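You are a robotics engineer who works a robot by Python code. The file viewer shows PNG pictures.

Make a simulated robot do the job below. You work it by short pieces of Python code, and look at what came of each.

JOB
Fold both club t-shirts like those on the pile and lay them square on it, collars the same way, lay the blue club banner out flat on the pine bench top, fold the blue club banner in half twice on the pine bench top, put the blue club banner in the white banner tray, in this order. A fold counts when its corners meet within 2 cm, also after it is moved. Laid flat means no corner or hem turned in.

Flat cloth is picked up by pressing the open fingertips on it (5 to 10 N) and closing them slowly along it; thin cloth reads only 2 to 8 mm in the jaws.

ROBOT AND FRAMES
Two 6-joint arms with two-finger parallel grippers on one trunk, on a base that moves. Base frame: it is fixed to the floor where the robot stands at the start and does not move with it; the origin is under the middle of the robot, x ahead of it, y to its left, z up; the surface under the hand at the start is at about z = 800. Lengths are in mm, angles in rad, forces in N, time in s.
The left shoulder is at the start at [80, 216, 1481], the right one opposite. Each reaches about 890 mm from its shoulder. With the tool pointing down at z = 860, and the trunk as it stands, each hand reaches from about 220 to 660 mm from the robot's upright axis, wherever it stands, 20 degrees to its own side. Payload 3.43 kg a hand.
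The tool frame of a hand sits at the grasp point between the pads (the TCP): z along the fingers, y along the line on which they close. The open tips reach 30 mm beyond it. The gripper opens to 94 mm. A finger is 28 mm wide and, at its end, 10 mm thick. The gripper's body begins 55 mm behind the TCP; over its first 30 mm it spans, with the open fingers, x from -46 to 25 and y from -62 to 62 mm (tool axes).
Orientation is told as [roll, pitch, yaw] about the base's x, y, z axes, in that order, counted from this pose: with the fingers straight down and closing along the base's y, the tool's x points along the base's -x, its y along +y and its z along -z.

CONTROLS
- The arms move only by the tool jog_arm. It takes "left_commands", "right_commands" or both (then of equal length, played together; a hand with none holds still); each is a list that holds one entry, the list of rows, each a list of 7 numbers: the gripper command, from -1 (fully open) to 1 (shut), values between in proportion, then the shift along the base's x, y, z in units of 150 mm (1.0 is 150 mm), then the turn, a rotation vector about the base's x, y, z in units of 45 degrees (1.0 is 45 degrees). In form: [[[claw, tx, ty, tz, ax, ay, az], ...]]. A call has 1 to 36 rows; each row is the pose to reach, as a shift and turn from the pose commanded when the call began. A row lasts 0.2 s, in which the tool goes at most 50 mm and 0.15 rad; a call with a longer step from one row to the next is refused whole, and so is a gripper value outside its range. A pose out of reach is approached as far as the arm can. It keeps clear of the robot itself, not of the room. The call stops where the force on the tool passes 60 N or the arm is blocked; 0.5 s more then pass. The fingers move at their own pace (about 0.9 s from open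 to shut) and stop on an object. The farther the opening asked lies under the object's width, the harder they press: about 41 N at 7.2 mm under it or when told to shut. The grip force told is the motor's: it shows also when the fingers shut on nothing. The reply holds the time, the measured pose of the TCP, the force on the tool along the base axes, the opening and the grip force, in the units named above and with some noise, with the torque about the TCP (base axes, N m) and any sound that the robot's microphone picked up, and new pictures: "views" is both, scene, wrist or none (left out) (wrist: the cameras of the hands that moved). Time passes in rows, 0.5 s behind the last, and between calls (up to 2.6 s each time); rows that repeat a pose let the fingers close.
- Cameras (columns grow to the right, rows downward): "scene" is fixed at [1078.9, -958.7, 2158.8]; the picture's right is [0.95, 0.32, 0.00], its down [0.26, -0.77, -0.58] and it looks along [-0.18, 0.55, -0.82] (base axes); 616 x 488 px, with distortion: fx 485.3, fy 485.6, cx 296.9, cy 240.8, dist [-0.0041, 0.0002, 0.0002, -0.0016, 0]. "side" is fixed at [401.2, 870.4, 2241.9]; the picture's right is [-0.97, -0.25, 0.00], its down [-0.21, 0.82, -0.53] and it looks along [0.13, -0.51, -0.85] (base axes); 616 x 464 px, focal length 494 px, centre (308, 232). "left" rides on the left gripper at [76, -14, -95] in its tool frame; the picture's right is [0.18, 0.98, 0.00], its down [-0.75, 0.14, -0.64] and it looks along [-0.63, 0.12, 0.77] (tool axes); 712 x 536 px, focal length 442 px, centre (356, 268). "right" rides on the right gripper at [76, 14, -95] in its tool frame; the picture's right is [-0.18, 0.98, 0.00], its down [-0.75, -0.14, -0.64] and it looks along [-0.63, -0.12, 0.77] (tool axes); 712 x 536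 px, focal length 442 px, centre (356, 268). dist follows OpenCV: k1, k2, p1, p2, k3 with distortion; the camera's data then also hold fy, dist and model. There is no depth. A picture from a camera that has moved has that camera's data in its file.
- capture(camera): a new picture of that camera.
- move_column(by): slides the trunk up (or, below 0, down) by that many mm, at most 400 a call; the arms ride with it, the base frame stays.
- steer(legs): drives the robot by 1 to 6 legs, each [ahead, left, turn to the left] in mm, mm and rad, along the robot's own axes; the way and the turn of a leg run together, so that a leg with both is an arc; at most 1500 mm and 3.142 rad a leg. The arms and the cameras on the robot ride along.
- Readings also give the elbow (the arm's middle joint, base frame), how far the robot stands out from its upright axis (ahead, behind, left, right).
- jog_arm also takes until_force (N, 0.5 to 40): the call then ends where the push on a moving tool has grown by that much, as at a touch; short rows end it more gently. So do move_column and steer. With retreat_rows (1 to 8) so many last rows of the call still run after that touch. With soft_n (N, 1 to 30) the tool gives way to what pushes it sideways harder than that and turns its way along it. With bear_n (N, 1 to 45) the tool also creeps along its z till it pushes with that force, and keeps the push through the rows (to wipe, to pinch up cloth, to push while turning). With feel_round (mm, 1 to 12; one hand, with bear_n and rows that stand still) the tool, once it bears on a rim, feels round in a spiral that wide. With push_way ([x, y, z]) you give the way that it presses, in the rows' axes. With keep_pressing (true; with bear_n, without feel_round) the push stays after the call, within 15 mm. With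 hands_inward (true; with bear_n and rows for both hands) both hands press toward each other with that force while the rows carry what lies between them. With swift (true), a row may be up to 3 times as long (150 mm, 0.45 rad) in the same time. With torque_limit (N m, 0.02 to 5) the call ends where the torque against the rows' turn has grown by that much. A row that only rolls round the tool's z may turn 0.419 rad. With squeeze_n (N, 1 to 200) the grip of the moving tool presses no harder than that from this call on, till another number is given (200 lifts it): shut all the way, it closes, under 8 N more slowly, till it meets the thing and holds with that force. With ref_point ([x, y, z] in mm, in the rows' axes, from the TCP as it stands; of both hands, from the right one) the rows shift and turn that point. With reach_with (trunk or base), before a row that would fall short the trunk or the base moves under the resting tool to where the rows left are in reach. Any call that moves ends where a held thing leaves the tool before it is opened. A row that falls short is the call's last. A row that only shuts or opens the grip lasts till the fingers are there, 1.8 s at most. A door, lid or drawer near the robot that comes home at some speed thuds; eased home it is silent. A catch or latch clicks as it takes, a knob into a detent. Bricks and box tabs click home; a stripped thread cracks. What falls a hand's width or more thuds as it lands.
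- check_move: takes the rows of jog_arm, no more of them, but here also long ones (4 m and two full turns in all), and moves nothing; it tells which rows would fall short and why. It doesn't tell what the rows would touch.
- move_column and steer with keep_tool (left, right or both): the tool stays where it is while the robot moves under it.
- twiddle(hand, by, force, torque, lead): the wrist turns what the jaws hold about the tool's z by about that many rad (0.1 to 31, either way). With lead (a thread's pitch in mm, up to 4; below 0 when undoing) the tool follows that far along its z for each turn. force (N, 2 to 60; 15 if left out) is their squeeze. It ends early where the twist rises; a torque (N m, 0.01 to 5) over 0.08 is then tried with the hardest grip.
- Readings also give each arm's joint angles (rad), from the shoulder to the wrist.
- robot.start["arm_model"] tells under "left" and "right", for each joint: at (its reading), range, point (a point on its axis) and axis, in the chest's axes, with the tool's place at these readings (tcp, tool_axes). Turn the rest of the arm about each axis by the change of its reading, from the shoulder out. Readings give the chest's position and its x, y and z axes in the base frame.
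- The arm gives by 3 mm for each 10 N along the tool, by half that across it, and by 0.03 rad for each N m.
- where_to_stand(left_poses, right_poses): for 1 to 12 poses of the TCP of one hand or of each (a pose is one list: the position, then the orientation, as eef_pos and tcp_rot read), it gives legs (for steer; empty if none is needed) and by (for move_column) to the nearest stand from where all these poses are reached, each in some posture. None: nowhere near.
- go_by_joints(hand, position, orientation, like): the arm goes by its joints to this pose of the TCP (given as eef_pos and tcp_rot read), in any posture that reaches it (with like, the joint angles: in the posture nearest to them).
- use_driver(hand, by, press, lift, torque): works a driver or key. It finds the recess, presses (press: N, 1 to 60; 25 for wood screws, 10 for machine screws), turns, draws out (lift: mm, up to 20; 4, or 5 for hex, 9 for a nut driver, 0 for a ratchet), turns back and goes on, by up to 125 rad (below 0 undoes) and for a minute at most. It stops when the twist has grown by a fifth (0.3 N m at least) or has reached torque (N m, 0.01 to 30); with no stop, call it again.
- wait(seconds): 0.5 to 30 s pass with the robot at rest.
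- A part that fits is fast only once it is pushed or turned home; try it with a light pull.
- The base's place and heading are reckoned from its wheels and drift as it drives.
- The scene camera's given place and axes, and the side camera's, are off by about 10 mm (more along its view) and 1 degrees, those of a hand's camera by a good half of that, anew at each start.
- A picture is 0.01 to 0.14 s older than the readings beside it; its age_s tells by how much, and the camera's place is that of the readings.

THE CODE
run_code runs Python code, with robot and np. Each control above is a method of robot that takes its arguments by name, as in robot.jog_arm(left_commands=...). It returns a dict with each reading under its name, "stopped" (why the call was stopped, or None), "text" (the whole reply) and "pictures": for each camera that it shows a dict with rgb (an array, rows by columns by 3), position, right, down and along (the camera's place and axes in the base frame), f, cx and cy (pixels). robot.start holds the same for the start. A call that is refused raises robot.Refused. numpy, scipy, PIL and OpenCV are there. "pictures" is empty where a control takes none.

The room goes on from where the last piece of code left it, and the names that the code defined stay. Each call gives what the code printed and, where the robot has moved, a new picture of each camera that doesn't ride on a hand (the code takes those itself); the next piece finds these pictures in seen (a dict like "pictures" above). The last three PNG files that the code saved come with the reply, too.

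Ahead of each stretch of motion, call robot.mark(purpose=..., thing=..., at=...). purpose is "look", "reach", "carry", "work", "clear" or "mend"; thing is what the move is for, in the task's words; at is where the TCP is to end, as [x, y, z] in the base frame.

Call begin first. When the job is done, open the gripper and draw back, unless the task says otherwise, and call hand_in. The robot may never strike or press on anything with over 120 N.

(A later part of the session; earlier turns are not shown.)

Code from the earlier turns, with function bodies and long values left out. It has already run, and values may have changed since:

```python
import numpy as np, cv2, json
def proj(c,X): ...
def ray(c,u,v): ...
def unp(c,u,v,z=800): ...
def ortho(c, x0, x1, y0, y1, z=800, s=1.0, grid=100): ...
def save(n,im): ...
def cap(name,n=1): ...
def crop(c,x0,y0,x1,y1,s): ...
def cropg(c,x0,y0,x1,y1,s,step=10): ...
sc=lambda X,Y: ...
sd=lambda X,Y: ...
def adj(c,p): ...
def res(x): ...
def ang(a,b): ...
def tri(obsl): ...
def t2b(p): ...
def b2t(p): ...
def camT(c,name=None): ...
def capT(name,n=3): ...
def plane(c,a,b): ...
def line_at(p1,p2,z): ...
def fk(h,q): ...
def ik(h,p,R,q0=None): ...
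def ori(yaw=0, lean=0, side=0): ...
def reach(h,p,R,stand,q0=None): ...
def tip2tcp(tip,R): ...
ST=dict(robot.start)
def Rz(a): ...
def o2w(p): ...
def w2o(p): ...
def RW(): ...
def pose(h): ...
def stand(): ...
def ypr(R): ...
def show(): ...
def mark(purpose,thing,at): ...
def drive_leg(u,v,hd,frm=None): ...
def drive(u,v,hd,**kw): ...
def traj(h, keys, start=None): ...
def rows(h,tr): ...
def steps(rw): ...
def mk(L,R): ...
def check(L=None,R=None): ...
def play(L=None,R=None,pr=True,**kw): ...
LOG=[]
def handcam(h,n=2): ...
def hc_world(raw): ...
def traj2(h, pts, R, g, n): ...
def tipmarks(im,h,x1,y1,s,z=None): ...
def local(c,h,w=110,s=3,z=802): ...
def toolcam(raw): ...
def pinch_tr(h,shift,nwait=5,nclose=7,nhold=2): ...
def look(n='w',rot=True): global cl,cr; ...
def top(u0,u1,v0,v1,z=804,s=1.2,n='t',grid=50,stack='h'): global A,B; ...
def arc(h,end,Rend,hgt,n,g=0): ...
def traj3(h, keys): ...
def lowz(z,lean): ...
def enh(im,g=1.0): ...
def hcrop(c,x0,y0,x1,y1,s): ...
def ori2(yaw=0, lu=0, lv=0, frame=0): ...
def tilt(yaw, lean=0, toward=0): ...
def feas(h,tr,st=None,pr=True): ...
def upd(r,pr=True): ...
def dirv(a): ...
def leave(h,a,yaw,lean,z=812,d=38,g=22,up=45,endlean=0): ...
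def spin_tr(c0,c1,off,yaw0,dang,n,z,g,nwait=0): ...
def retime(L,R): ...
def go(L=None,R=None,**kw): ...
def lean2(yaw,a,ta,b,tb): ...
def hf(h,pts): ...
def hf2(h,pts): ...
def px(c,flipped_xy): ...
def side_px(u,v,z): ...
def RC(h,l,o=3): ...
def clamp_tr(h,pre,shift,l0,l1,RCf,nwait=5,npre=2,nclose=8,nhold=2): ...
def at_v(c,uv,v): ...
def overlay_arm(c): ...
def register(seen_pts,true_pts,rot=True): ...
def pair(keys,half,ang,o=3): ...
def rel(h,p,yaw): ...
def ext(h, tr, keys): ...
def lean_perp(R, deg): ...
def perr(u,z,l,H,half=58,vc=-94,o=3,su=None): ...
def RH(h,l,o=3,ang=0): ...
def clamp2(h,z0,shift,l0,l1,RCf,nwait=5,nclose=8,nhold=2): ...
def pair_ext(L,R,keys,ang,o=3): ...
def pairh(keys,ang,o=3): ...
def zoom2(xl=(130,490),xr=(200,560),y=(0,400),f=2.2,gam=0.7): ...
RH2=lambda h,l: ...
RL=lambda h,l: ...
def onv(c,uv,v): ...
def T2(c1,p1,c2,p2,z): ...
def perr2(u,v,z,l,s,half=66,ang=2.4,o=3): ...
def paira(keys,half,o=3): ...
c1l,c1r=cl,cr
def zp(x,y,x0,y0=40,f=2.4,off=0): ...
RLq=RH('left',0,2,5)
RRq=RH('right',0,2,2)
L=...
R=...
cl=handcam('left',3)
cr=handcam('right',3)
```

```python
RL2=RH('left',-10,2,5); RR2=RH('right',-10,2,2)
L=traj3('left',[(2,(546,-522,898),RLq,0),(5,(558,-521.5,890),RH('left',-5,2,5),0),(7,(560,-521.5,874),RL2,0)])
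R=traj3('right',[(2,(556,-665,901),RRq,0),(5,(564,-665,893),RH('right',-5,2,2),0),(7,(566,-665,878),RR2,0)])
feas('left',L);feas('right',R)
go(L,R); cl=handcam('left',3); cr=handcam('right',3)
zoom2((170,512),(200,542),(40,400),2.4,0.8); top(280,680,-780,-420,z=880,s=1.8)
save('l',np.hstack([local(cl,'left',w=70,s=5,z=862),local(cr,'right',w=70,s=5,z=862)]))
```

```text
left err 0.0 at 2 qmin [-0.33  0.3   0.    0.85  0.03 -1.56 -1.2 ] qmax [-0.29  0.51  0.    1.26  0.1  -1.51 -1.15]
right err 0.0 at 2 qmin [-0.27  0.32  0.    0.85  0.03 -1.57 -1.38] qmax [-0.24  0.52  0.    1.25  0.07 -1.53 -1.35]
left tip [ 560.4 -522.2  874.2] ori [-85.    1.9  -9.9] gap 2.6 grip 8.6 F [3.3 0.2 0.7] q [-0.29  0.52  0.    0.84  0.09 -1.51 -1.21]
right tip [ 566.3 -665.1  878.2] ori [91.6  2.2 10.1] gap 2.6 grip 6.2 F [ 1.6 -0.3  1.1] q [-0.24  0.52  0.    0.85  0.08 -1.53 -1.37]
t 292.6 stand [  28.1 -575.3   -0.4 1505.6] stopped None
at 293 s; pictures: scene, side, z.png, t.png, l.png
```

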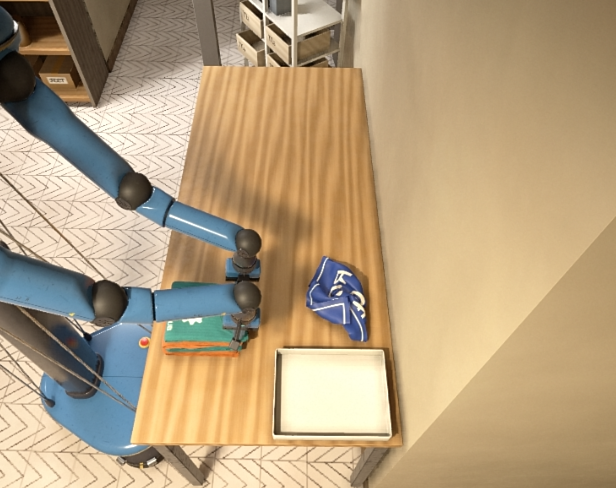

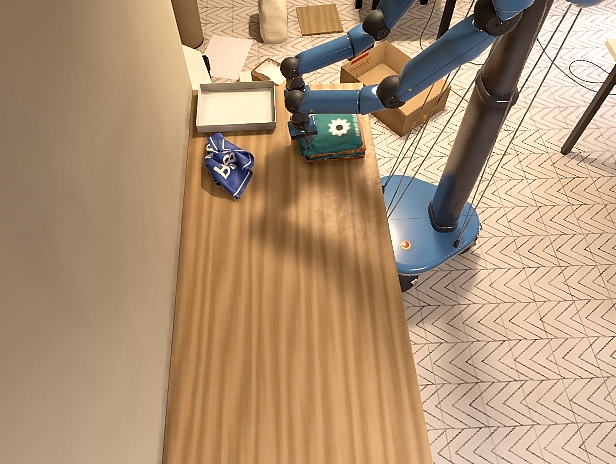

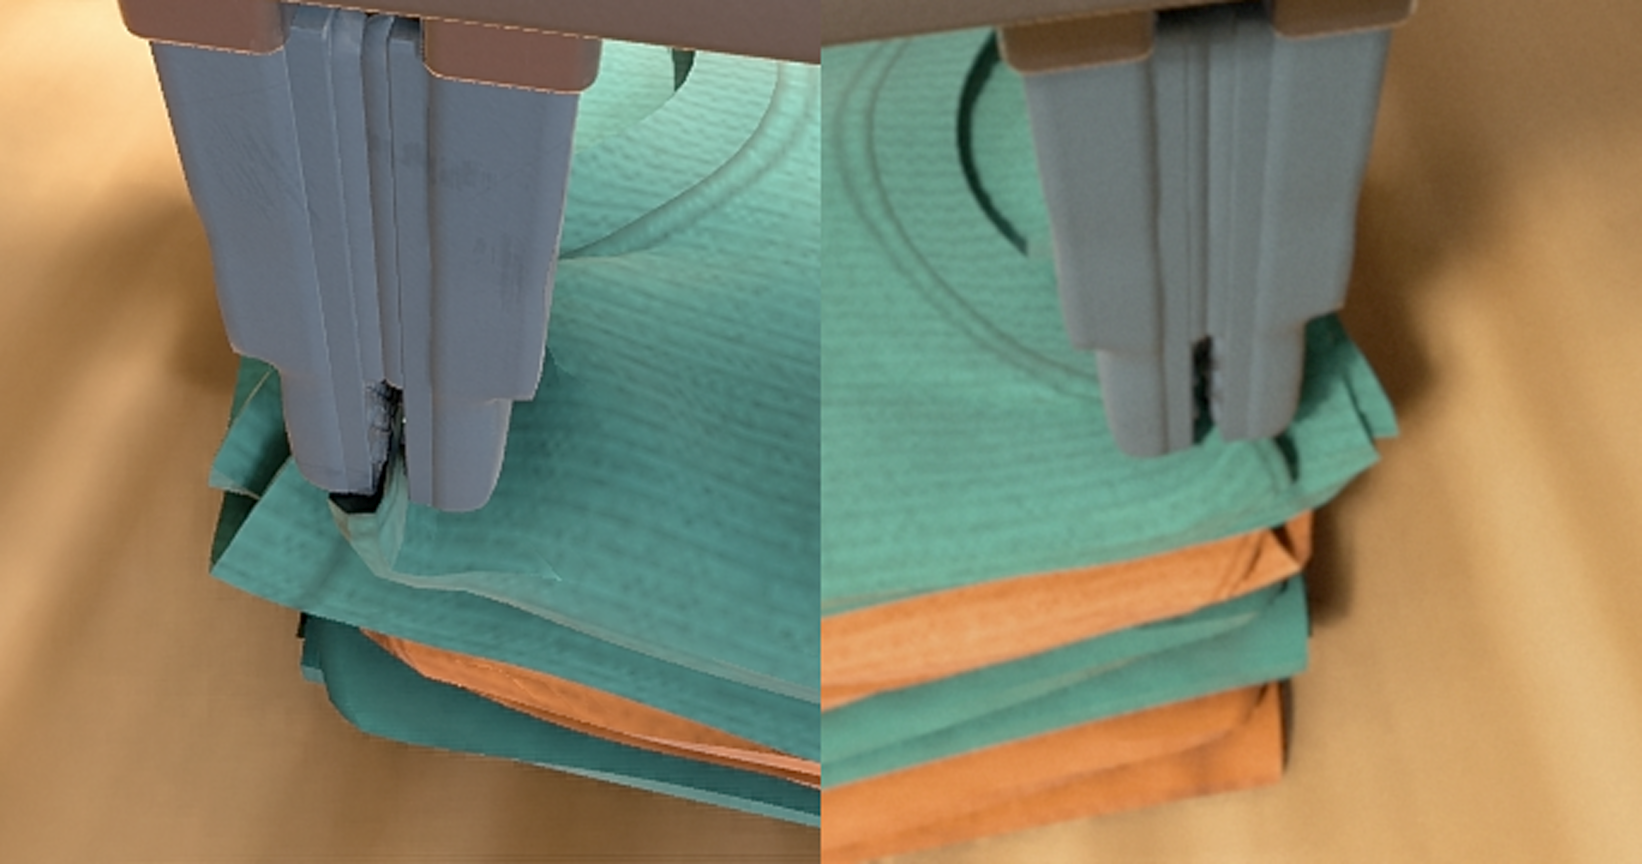

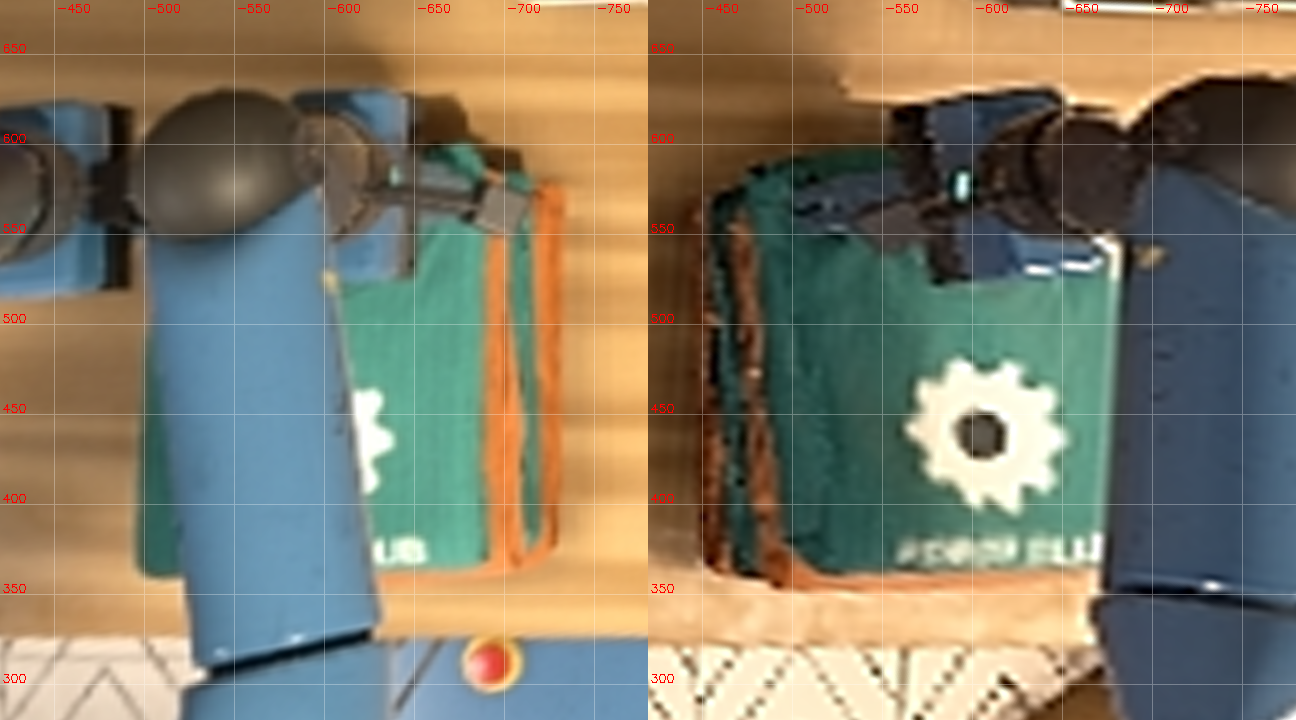

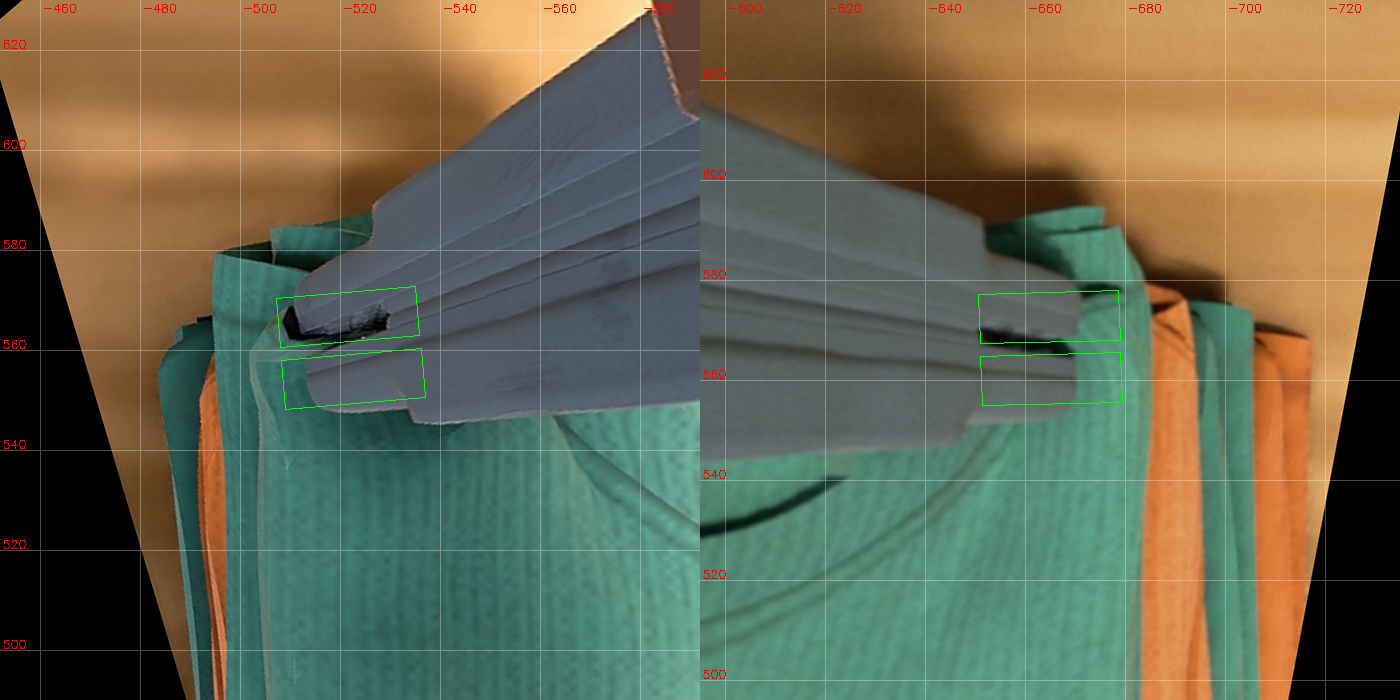

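```python
L=traj3('left',[(1,(562,-521.5,873),RH('left',-8,2,5),14),(2,(567,-521,872),RH('left',-5,2,5),22),(5,(596,-519,874),RH('left',-1,2,4),22),(8,(612,-516,925),RH('left',4,2,3),30)])
R=traj3('right',[(1,(568,-665,878),RH('right',-8,2,2),14),(2,(573,-665,877),RH('right',-5,2,2),22),(5,(603,-664,879),RH('right',-1,2,2),22),(8,(620,-660,930),RH('right',4,2,2),30)])
feas('left',L);feas('right',R)
mark('clear','teal club t-shirt',(616,-588,960))
go(L,R); cl=handcam('left',3); cr=handcam('right',3)
zoom2((370,712),(10,352),(40,400),2.4,0.8); top(280,680,-780,-420,z=880,s=1.8)
save('l',np.hstack([ortho(cl,440,640,-720,-460,z=868,s=3,grid=20),ortho(cr,440,640,-720,-460,z=868,s=3,grid=20)]))
```

```text
left err 0.0 at 0 qmin [-0.3   0.45  0.    0.87  0.01 -1.5  -1.22] qmax [-0.29  0.51  0.    1.13  0.09 -1.38 -1.19]
right err 0.0 at 0 qmin [-0.25  0.46  0.    0.88  0.02 -1.52 -1.38] qmax [-0.24  0.51  0.    1.12  0.06 -1.4  -1.37]
left tip [ 611.7 -516.1  924.6] ori [-87.    2.1   3.8] gap 30.7 grip 0.0 F [ 0.3 -1.1 -0.6] q [-0.28  0.45  0.    1.13  0.01 -1.5  -1.23]
right tip [ 620.  -659.7  929.3] ori [92.4  2.  -4.1] gap 30.7 grip 0.1 F [ 0.3 -1.  -1.9] q [-0.25  0.46  0.    1.12  0.02 -1.5  -1.36]
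t 295.0 stand [  28.  -575.3   -0.4 1505.6] stopped None
at 295 s; pictures: scene, side, z.png, t.png, l.png
```

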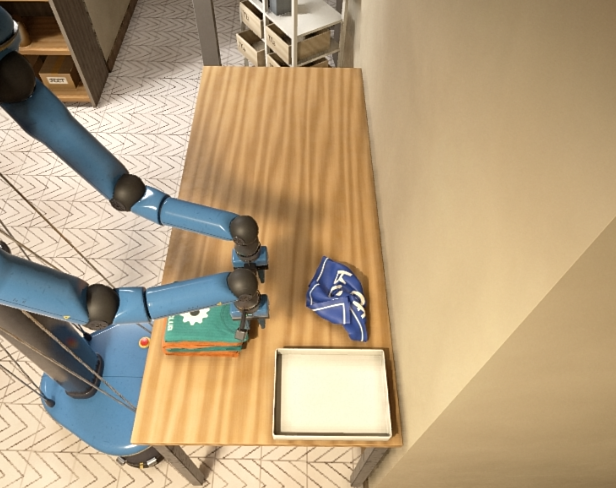

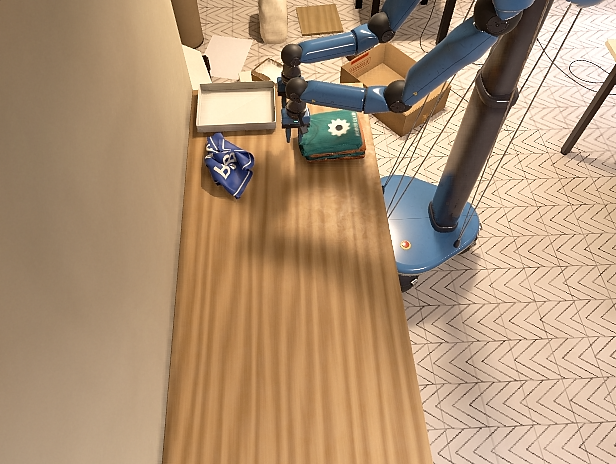

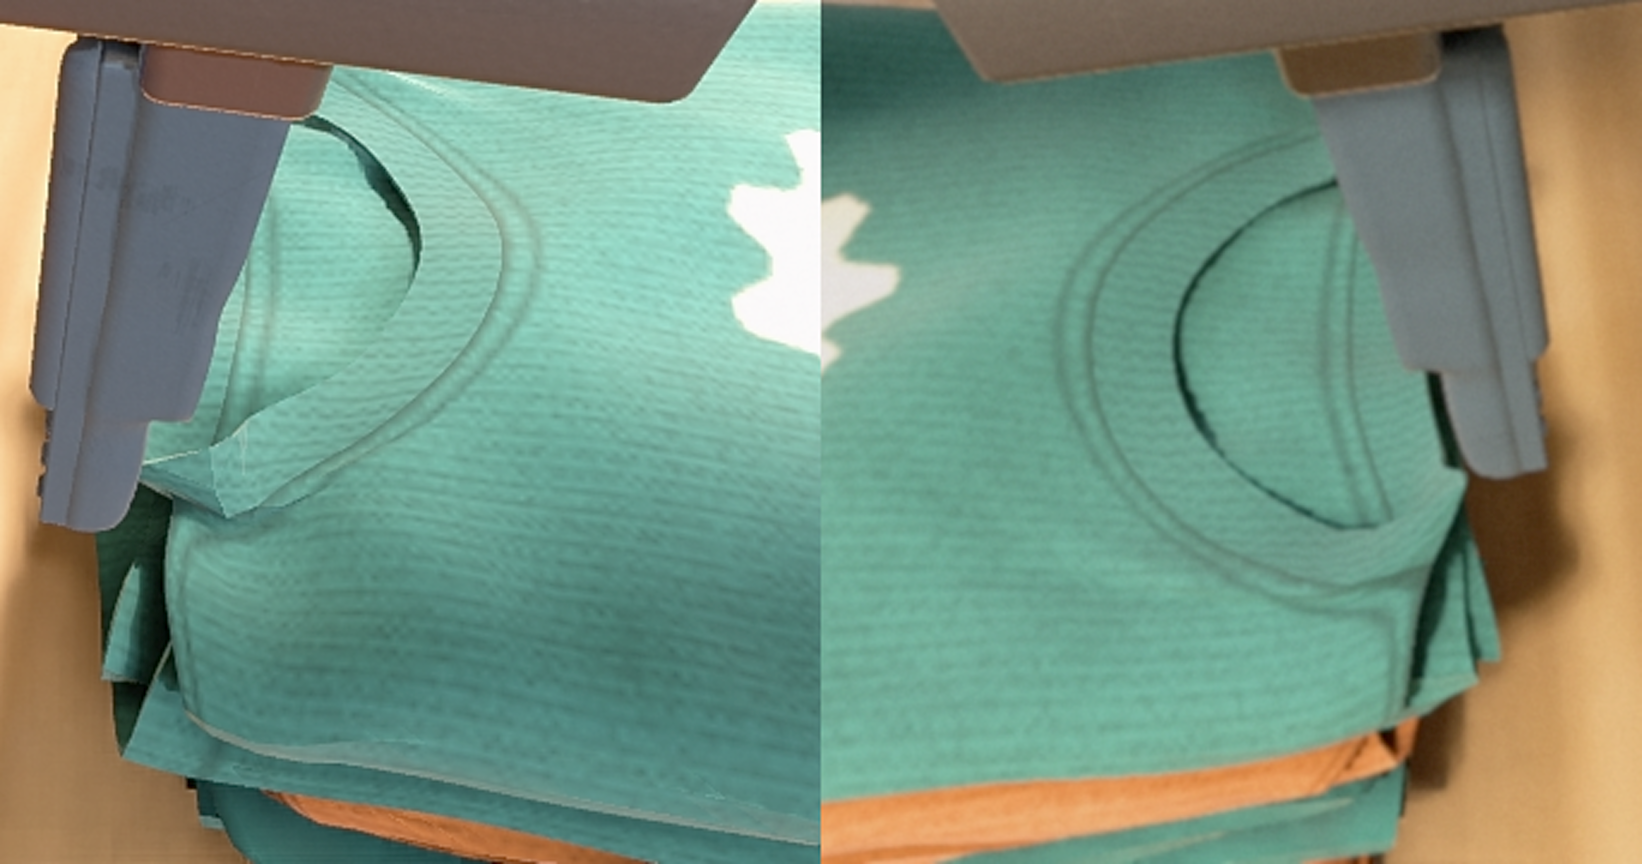

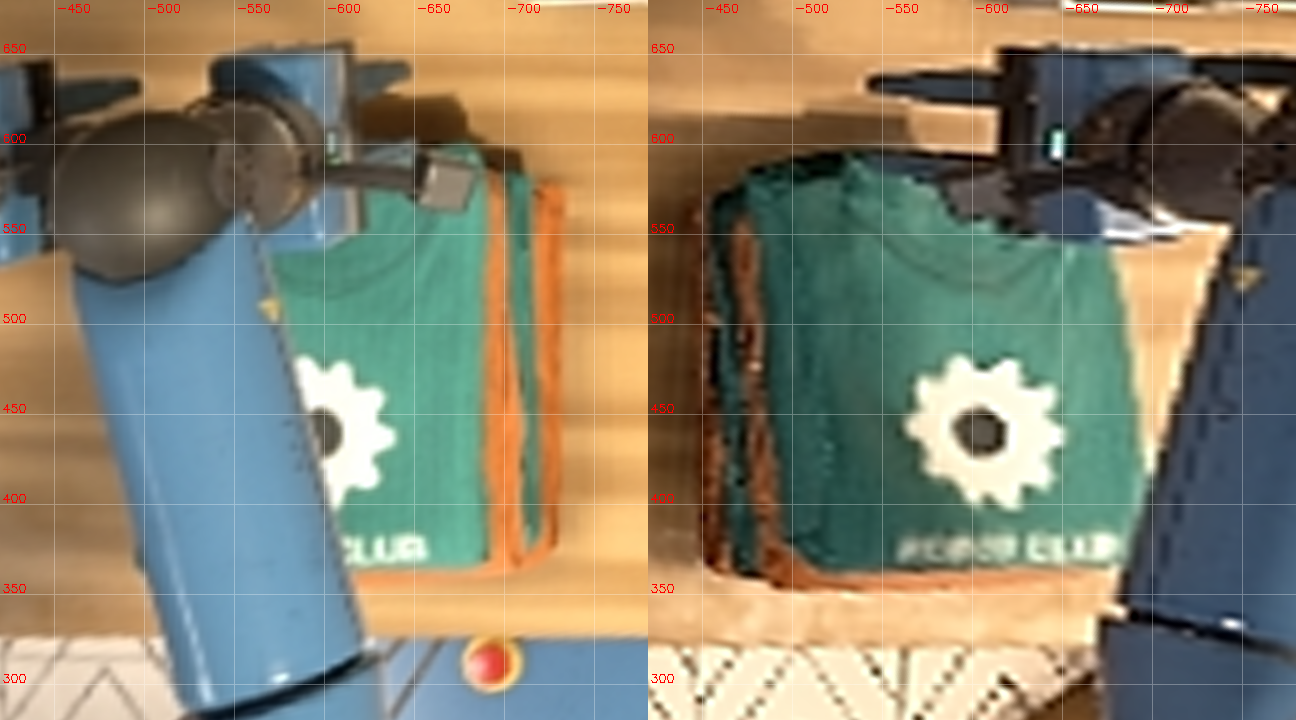

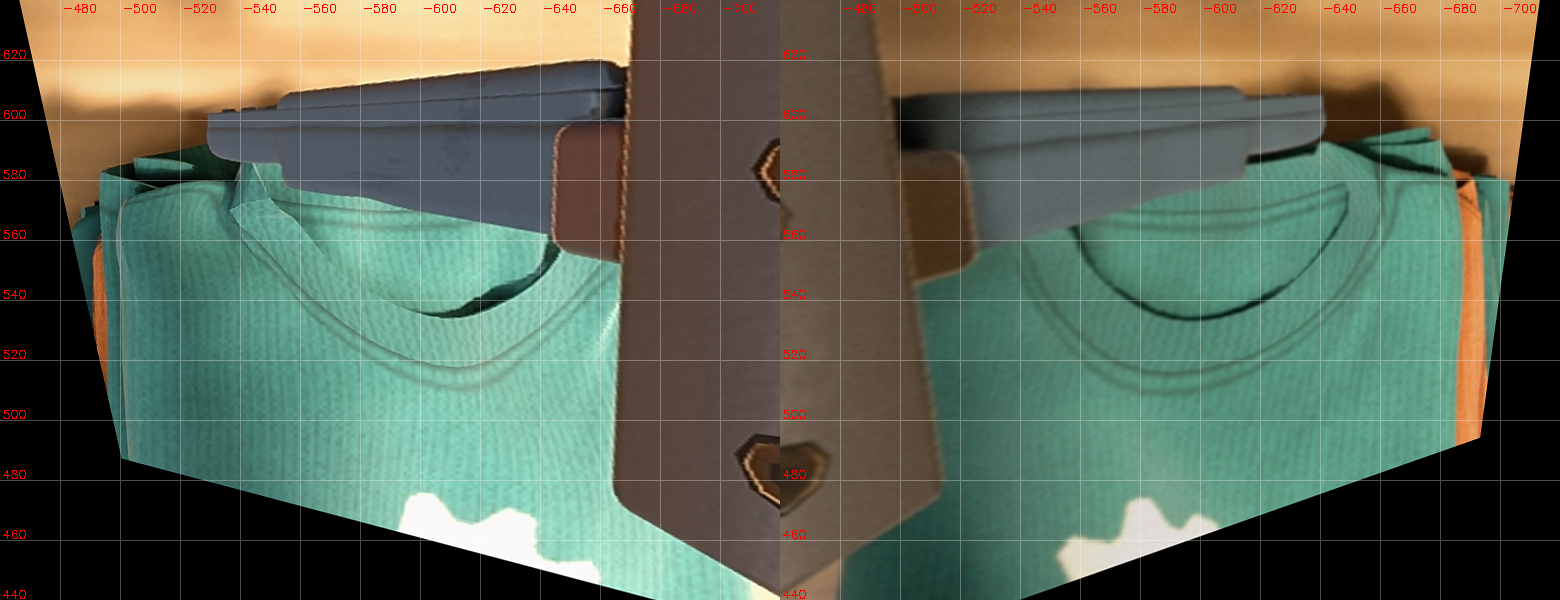

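```python
A=capT('scene',10);B=capT('side',10)
def up(im,f): return cv2.resize(im,None,fx=f,fy=f,interpolation=cv2.INTER_LANCZOS4)
save('z',np.hstack([up(A['rgb'][245:350,292:382],8),up(B['rgb'][120:204,190:270],10)]))
save('t',np.hstack([ortho(A,720,1020,-700,-300,z=830,s=2,grid=50),ortho(B,720,1020,-700,-300,z=830,s=2,grid=50)]))
# earlier hand pictures that show the banner
cands=[]
for i,raw in enumerate(LOG):
    im=raw['rgb'].astype(int); m=(im[...,2]>im[...,0]+45)&(im[...,2]>im[...,1]+45)
    m[400:]=False
    if m.sum()>6000: cands.append((i,raw['hand'],int(m.sum()),np.round(raw['tcp']).tolist()))
print(len(LOG)); [print(c) for c in cands]
```

```text
165
(3, 'right', 8333, [815.0, -239.0, 937.0])
(74, 'left', 7065, [514.0, -337.0, 1089.0])
(78, 'left', 7849, [740.0, -314.0, 929.0])
(79, 'right', 6129, [791.0, -450.0, 930.0])
(80, 'left', 8080, [740.0, -314.0, 929.0])
(82, 'left', 7921, [740.0, -314.0, 929.0])
(84, 'left', 8317, [740.0, -314.0, 929.0])
(85, 'right', 6160, [790.0, -452.0, 930.0])
(143, 'left', 7550, [512.0, -361.0, 1119.0])
(144, 'right', 7581, [550.0, -490.0, 1120.0])
(153, 'left', 16761, [722.0, -336.0, 960.0])
(154, 'right', 6275, [767.0, -463.0, 960.0])
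(155, 'left', 16629, [722.0, -336.0, 960.0])
(156, 'right', 6212, [767.0, -463.0, 960.0])
(163, 'left', 20265, [730.0, -329.0, 954.0])
(164, 'right', 7110, [778.0, -467.0, 959.0])
at 295 s; pictures: z.png, t.png
```

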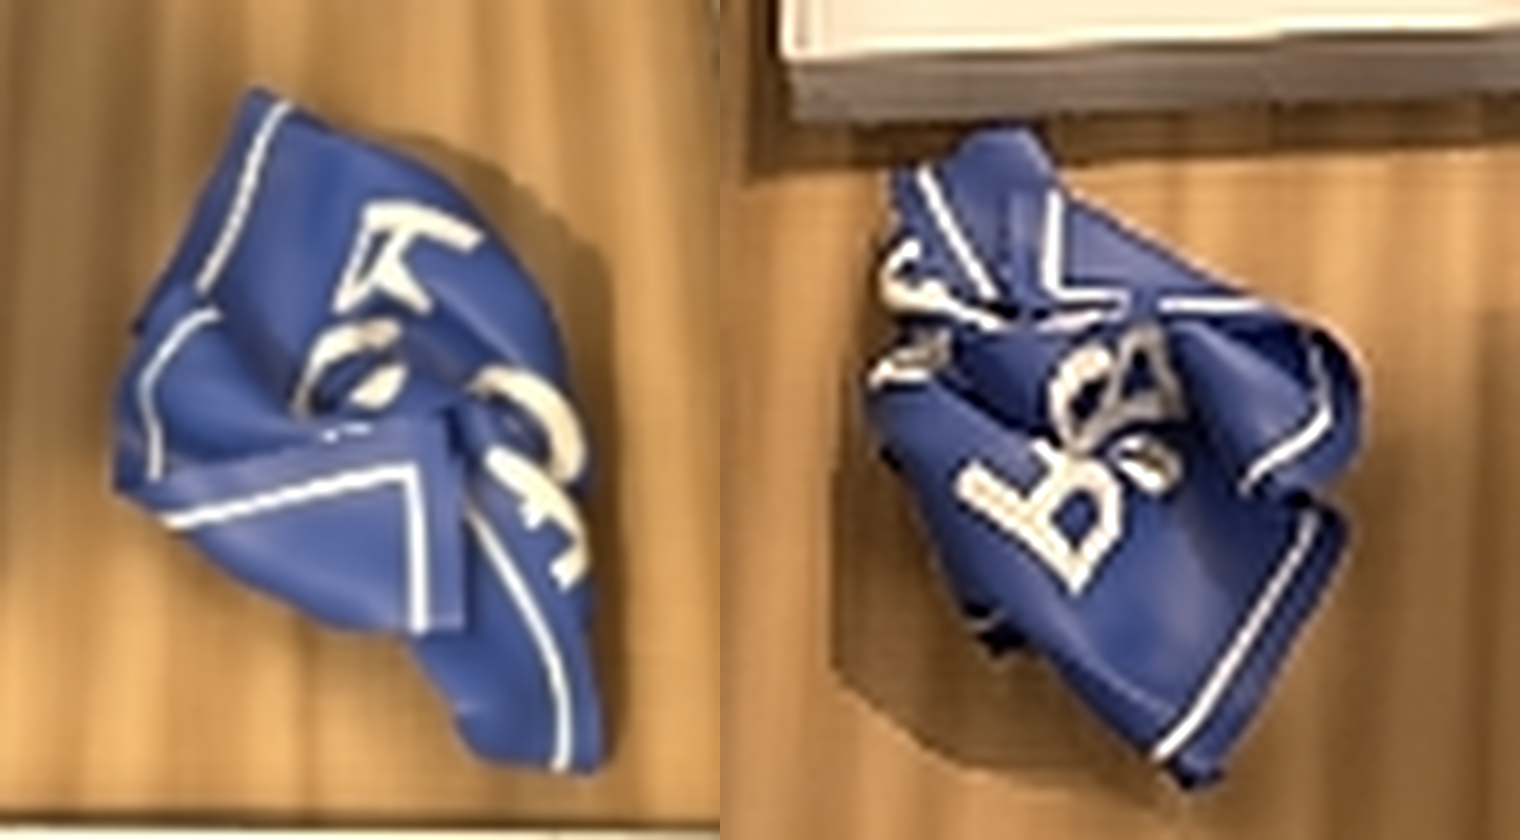

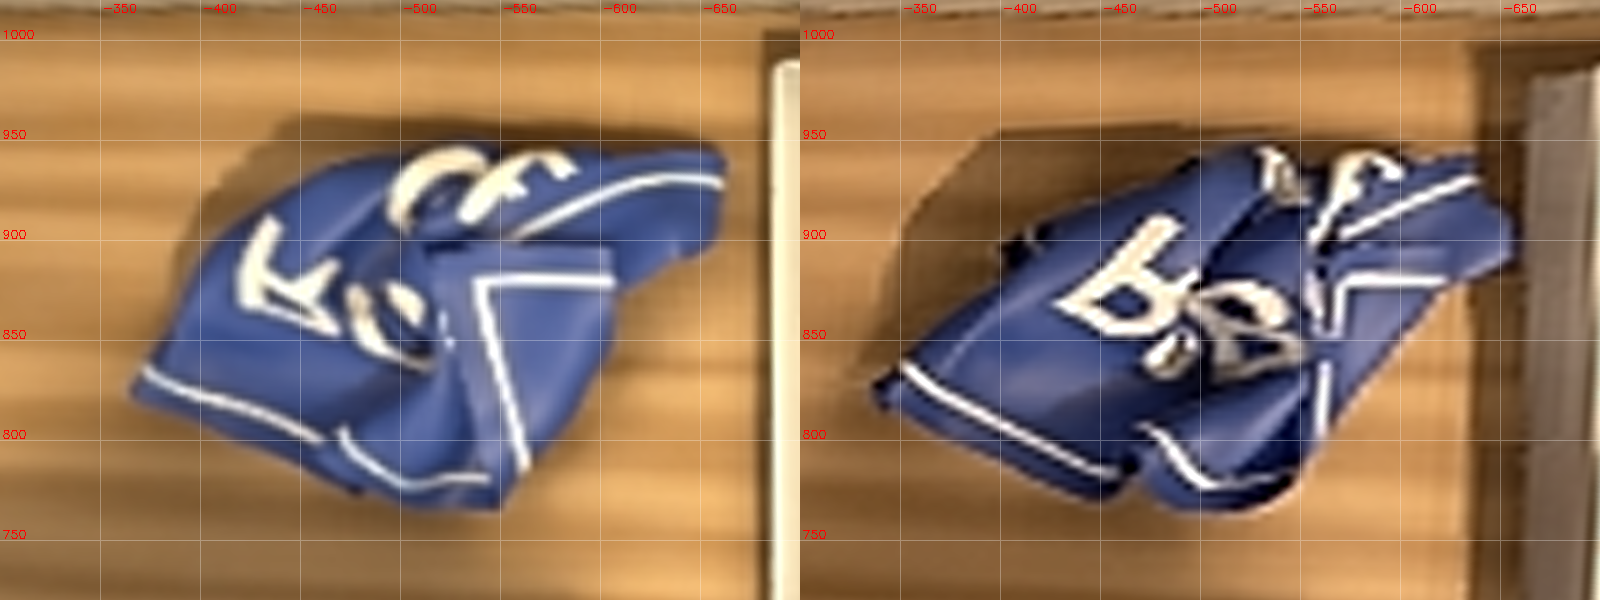

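```python
def fl(i): return LOG[i]['rgb'][::-1,::-1]
save('z',np.hstack([up(fl(143)[350:536,0:200],4),up(fl(144)[310:536,470:712],3.3)[:744,:]]) if False else up(fl(143)[350:536,0:220],4.5))
save('t',up(fl(144)[300:536,460:712],4.2))
save('w',up(np.ascontiguousarray(fl(3)),1.6))
```

```text
at 295 s; pictures: z.png, t.png, w.png
```

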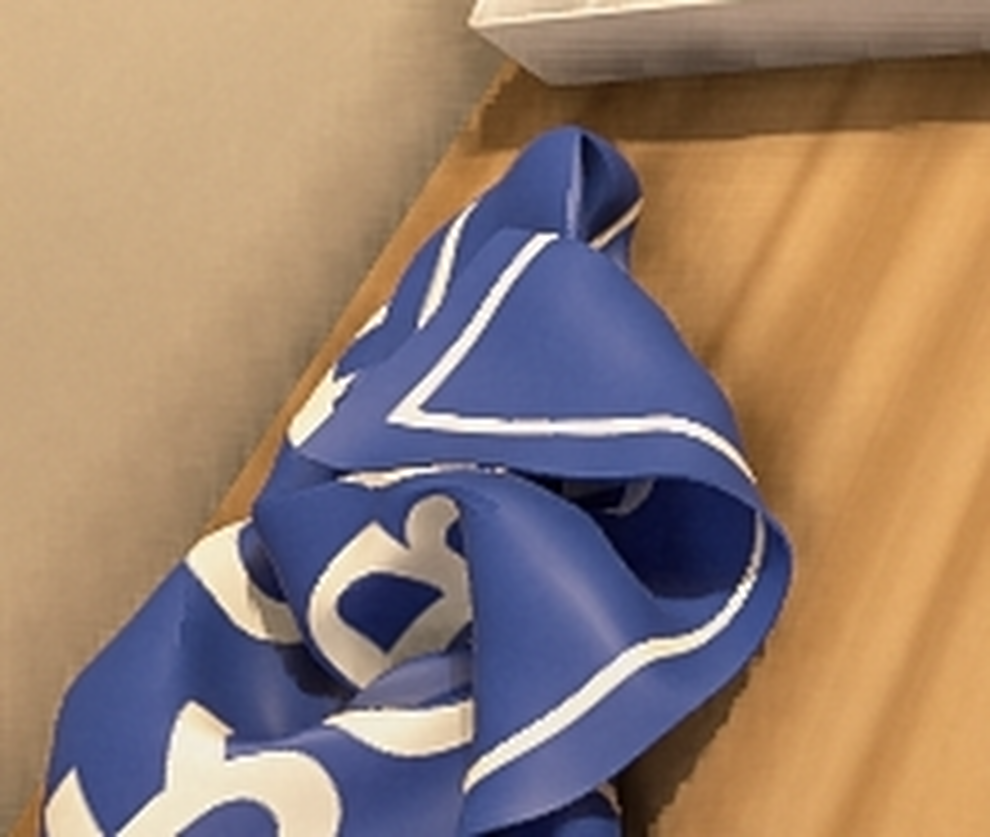

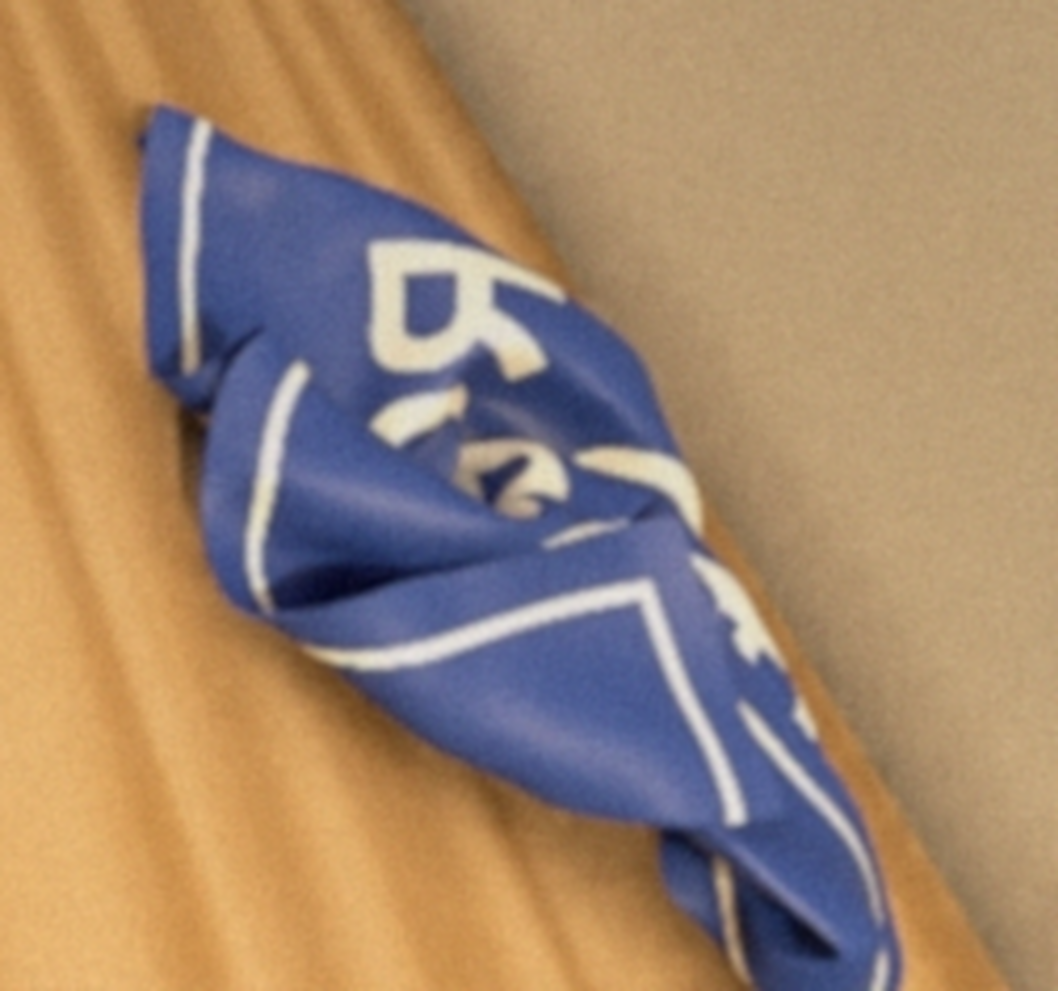

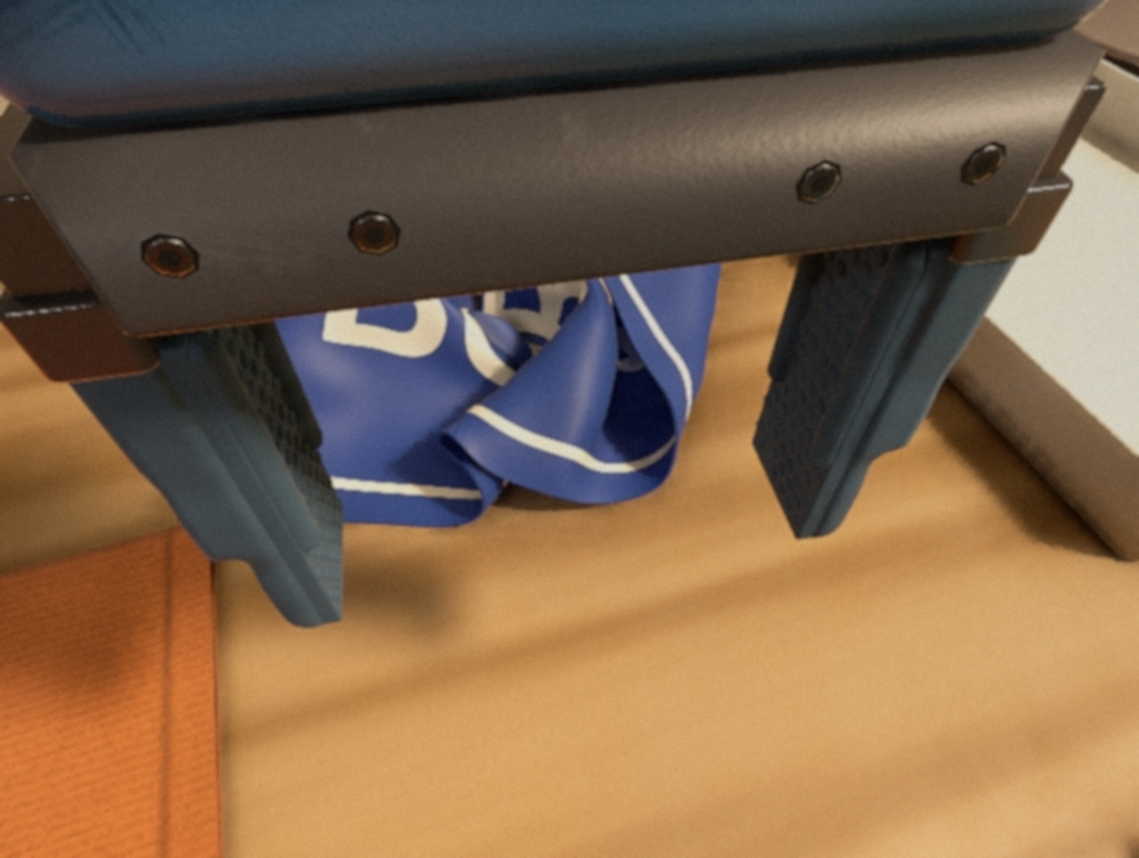

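```python
hl=hc_world(LOG[143]); hr=hc_world(LOG[144])
fL=lambda x,y:(711-(x/4.5),535-(350+y/4.5)); fR=lambda x,y:(711-(460+x/4.2),535-(300+y/4.2))
fA=lambda x,y:(292+(x-3.5)/8,245+(y-3.5)/8); fB=lambda x,y:(190+(x-720-4.5)/10,120+(y-4.5)/10)
pts={'stripe corner':((393,417),(650,585),(412,468),(1052,293)),
 'tip':((297,452),(672,517),(457,402),None),
 'stripe end short':((545,235),(737,822),(420,628),(1055,195)),
 'R bowl top':(None,(372,245),(368,205),(1078,592)),
 'left fold stripe':(None,(205,120),(285,105),(1160,755)),
 'left fold tip':(None,(163,103),(252,88),(1195,785)),
 'pleat stripe':((472,785),(303,367),(215,315),(1245,487))}
for n,(a,b,c,d) in pts.items():
    o=[(cam,f(*p)) for cam,f,p in((A,fA,c),(B,fB,d)) if p]; o2=[(cam,f(*p)) for cam,f,p in((hl,fL,a),(hr,fR,b)) if p]
    print(n,[ (tri(x)[0].round(),tri(x)[1]) for x in (o,o2,o+o2) if len(x)>1])
save('z',np.hstack([up(np.ascontiguousarray(fl(163)[190:536,0:150]),3),up(np.ascontiguousarray(fl(164)[120:466,480:712]),3)]))
```

```text
stripe corner [(array([ 877., -550.,  853.]), [0.2, 0.2]), (array([ 871., -552.,  859.]), [0.4, 0.4]), (array([ 877., -551.,  854.]), [0.3, 0.5, 2.2, 1.2])]
tip [(array([ 879., -537.,  871.]), [0.1, 0.1]), (array([ 891., -535.,  866.]), [1.8, 5.6, 2.1])]
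stripe end short [(array([ 878., -610.,  841.]), [0.1, 0.1]), (array([ 873., -611.,  845.]), [0.2, 0.2]), (array([ 878., -611.,  841.]), [0.2, 0.2, 1.5, 1.4])]
R bowl top [(array([ 867., -423.,  835.]), [0.1, 0.1]), (array([ 867., -423.,  835.]), [0.1, 0.1, 0.1])]
left fold stripe [(array([ 838., -363.,  815.]), [0.3, 0.3]), (array([ 838., -363.,  817.]), [0.6, 0.3, 1.0])]
left fold tip [(array([ 825., -352.,  811.]), [0.5, 0.4]), (array([ 826., -353.,  812.]), [0.7, 0.4, 1.4])]
pleat stripe [(array([ 806., -472.,  830.]), [0.2, 0.2]), (array([ 798., -476.,  839.]), [0.9, 0.7]), (array([ 806., -474.,  832.]), [0.3, 0.8, 4.5, 1.6])]
at 295 s; pictures: z.png
```

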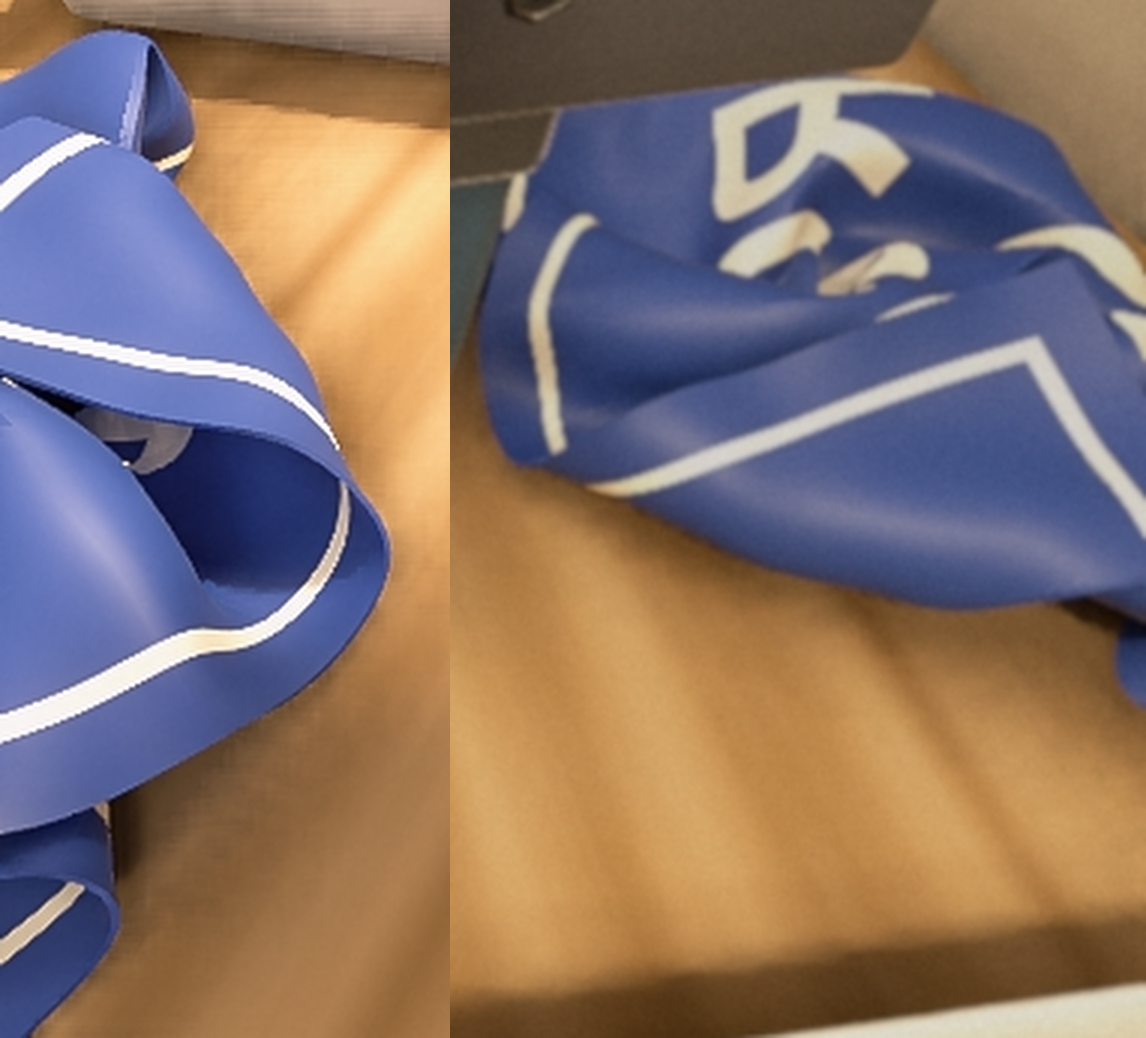

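```python
print({k:v for k,v in ST.items() if 'stand' in k or 'out' in k})
save('t',np.hstack([ortho(A,-350,450,-1000,-200,z=120,s=0.9,grid=100),ortho(B,-350,450,-1000,-200,z=120,s=0.9,grid=100)]))
q0=np.array(ST['left_joint angles'])
for s in ((132,-505,0),(132,-480,0),(132,-505,-8)):
  for H in (1230,1260,1290,1320):
    ok=[l for l in range(0,50,2) if all(reach('left',tip2tcp(np.array(p),tilt(-35,l,150)),tilt(-35,l,150),(*s,H),q0)[1]<0.3 for p in((888,-536,845),(875,-552,845)))]
    print(s,H,ok[:1])
```

```text
{'stands out': [640.0, 380.0, 360.0, 360.0], "left joints allow a turn about the tool's z of": [1.745, -4.189], "right joints allow a turn about the tool's z of": [4.363, -1.571], 'left hand out of reach, approached as far as the arm can': 'row 7 (row 7: joint 5 at its end (1 is at the shoulder); short by 11.0 mm and 0.035 rad)'}
(132, -505, 0) 1230 [14]
(132, -505, 0) 1260 [16]
(132, -505, 0) 1290 [20]
(132, -505, 0) 1320 [22]
(132, -480, 0) 1230 [16]
(132, -480, 0) 1260 [20]
(132, -480, 0) 1290 [22]
(132, -480, 0) 1320 [26]
(132, -505, -8) 1230 [6]
(132, -505, -8) 1260 [8]
(132, -505, -8) 1290 [10]
(132, -505, -8) 1320 [14]
at 295 s; pictures: t.png
```

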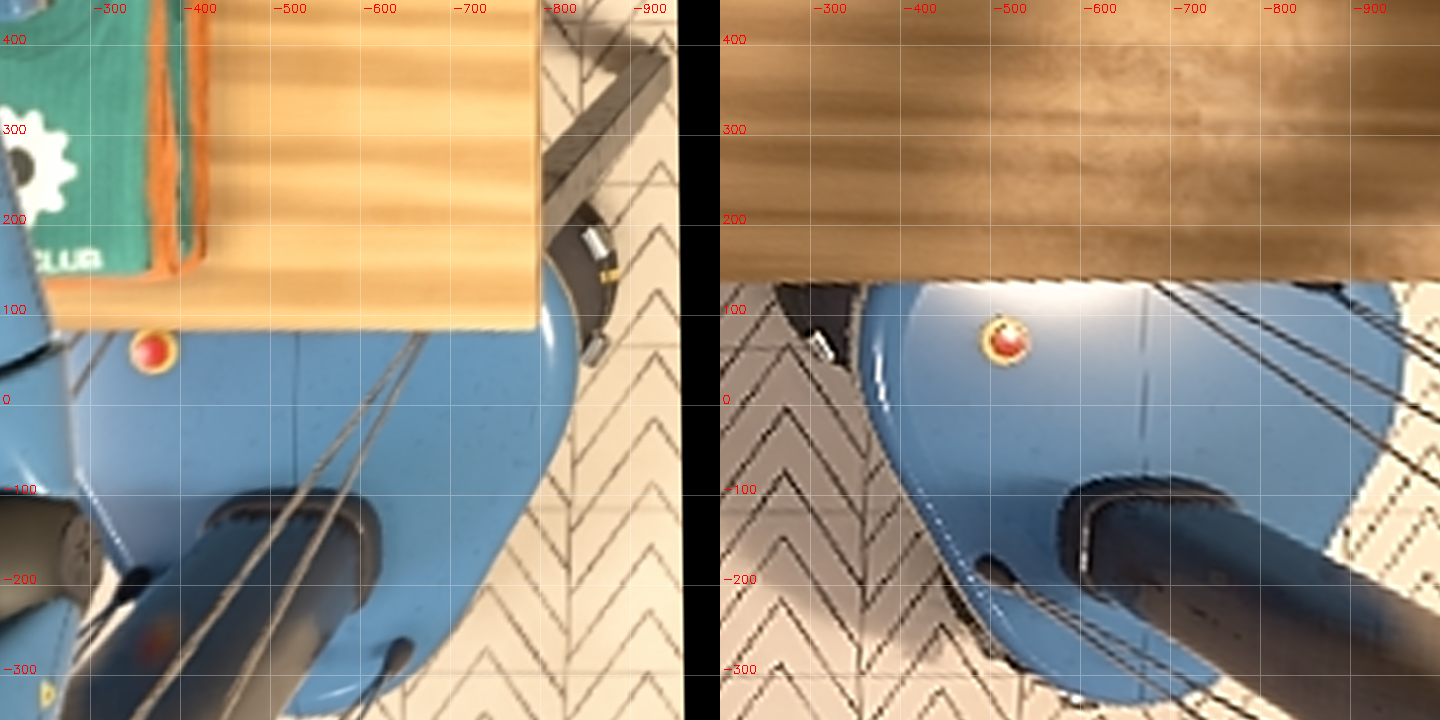

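```python
st=stand(); tgt=np.array([130,-505,1262.]); d=np.array([st[0],st[1],st[3]])-tgt
pLh=np.array([862,-524,915.]); pRp=np.array([660,-745,935.])
L=traj3('left',[(4,(650,-530,1020),tilt(-70,14,170),34),(10,pLh+d,tilt(-35,24,150),44)])
R=traj3('right',[(4,(600,-725,1030),tilt(80,16,180),34),(10,pRp+d,tilt(55,32,180),40)])
feas('left',L);feas('right',R)
mark('reach','blue club banner',(880,-540,885))
go(L,R,pr=False); drive(130,-505,0); show()
upd(robot.move_column(by=1262-stand()[3])); show()
cl=handcam('left',3); cr=handcam('right',3); c1l=cl
save('w',np.hstack([cl['rgb'][::-1,::-1],cr['rgb'][::-1,::-1]]))
```

```text
left err 0.0 at 9 qmin [-0.31  0.43  0.    1.14 -0.03 -1.64 -1.15] qmax [-0.29  0.82  0.    1.39  0.08 -1.54 -0.28]
right err 0.0 at 9 qmin [-0.23  0.17  0.    1.3  -0.04 -1.9  -1.34] qmax [ 0.06  0.39  0.    2.28  0.04 -1.57 -1.01]
left tip [ 861.  -517.7 1157.6] ori [-34.8  24.    2.2] gap 43.9 grip 0.2 F [ 3.3 -1.7  1.2] q [-0.3   0.82  0.    1.15  0.08 -1.56 -0.28]
right tip [ 660.4 -740.5 1178.5] ori [ 59.7  17.7 -26.8] gap 40.6 grip 0.1 F [ 1.   0.3 -0.3] q [ 0.06  0.18  0.    2.28  0.04 -1.91 -1.  ]
t 300.0 stand [ 125.8 -508.3    0.  1505.5] stopped None
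left tip [ 859.8 -519.   916.4] ori [-34.9  24.    2.3] gap 43.9 grip 0.0 F [ 3.4  1.  -0.5] q [-0.3   0.82  0.    1.15  0.08 -1.56 -0.28]
right tip [ 658.7 -741.1  935.8] ori [ 59.7  17.7 -26.9] gap 40.6 grip 0.2 F [-0.  -0.8  0.8] q [ 0.06  0.18  0.    2.28  0.04 -1.91 -1.  ]
t 303.6 stand [ 125.7 -508.3    0.  1262.3] stopped None
at 304 s; pictures: scene, side, w.png
```

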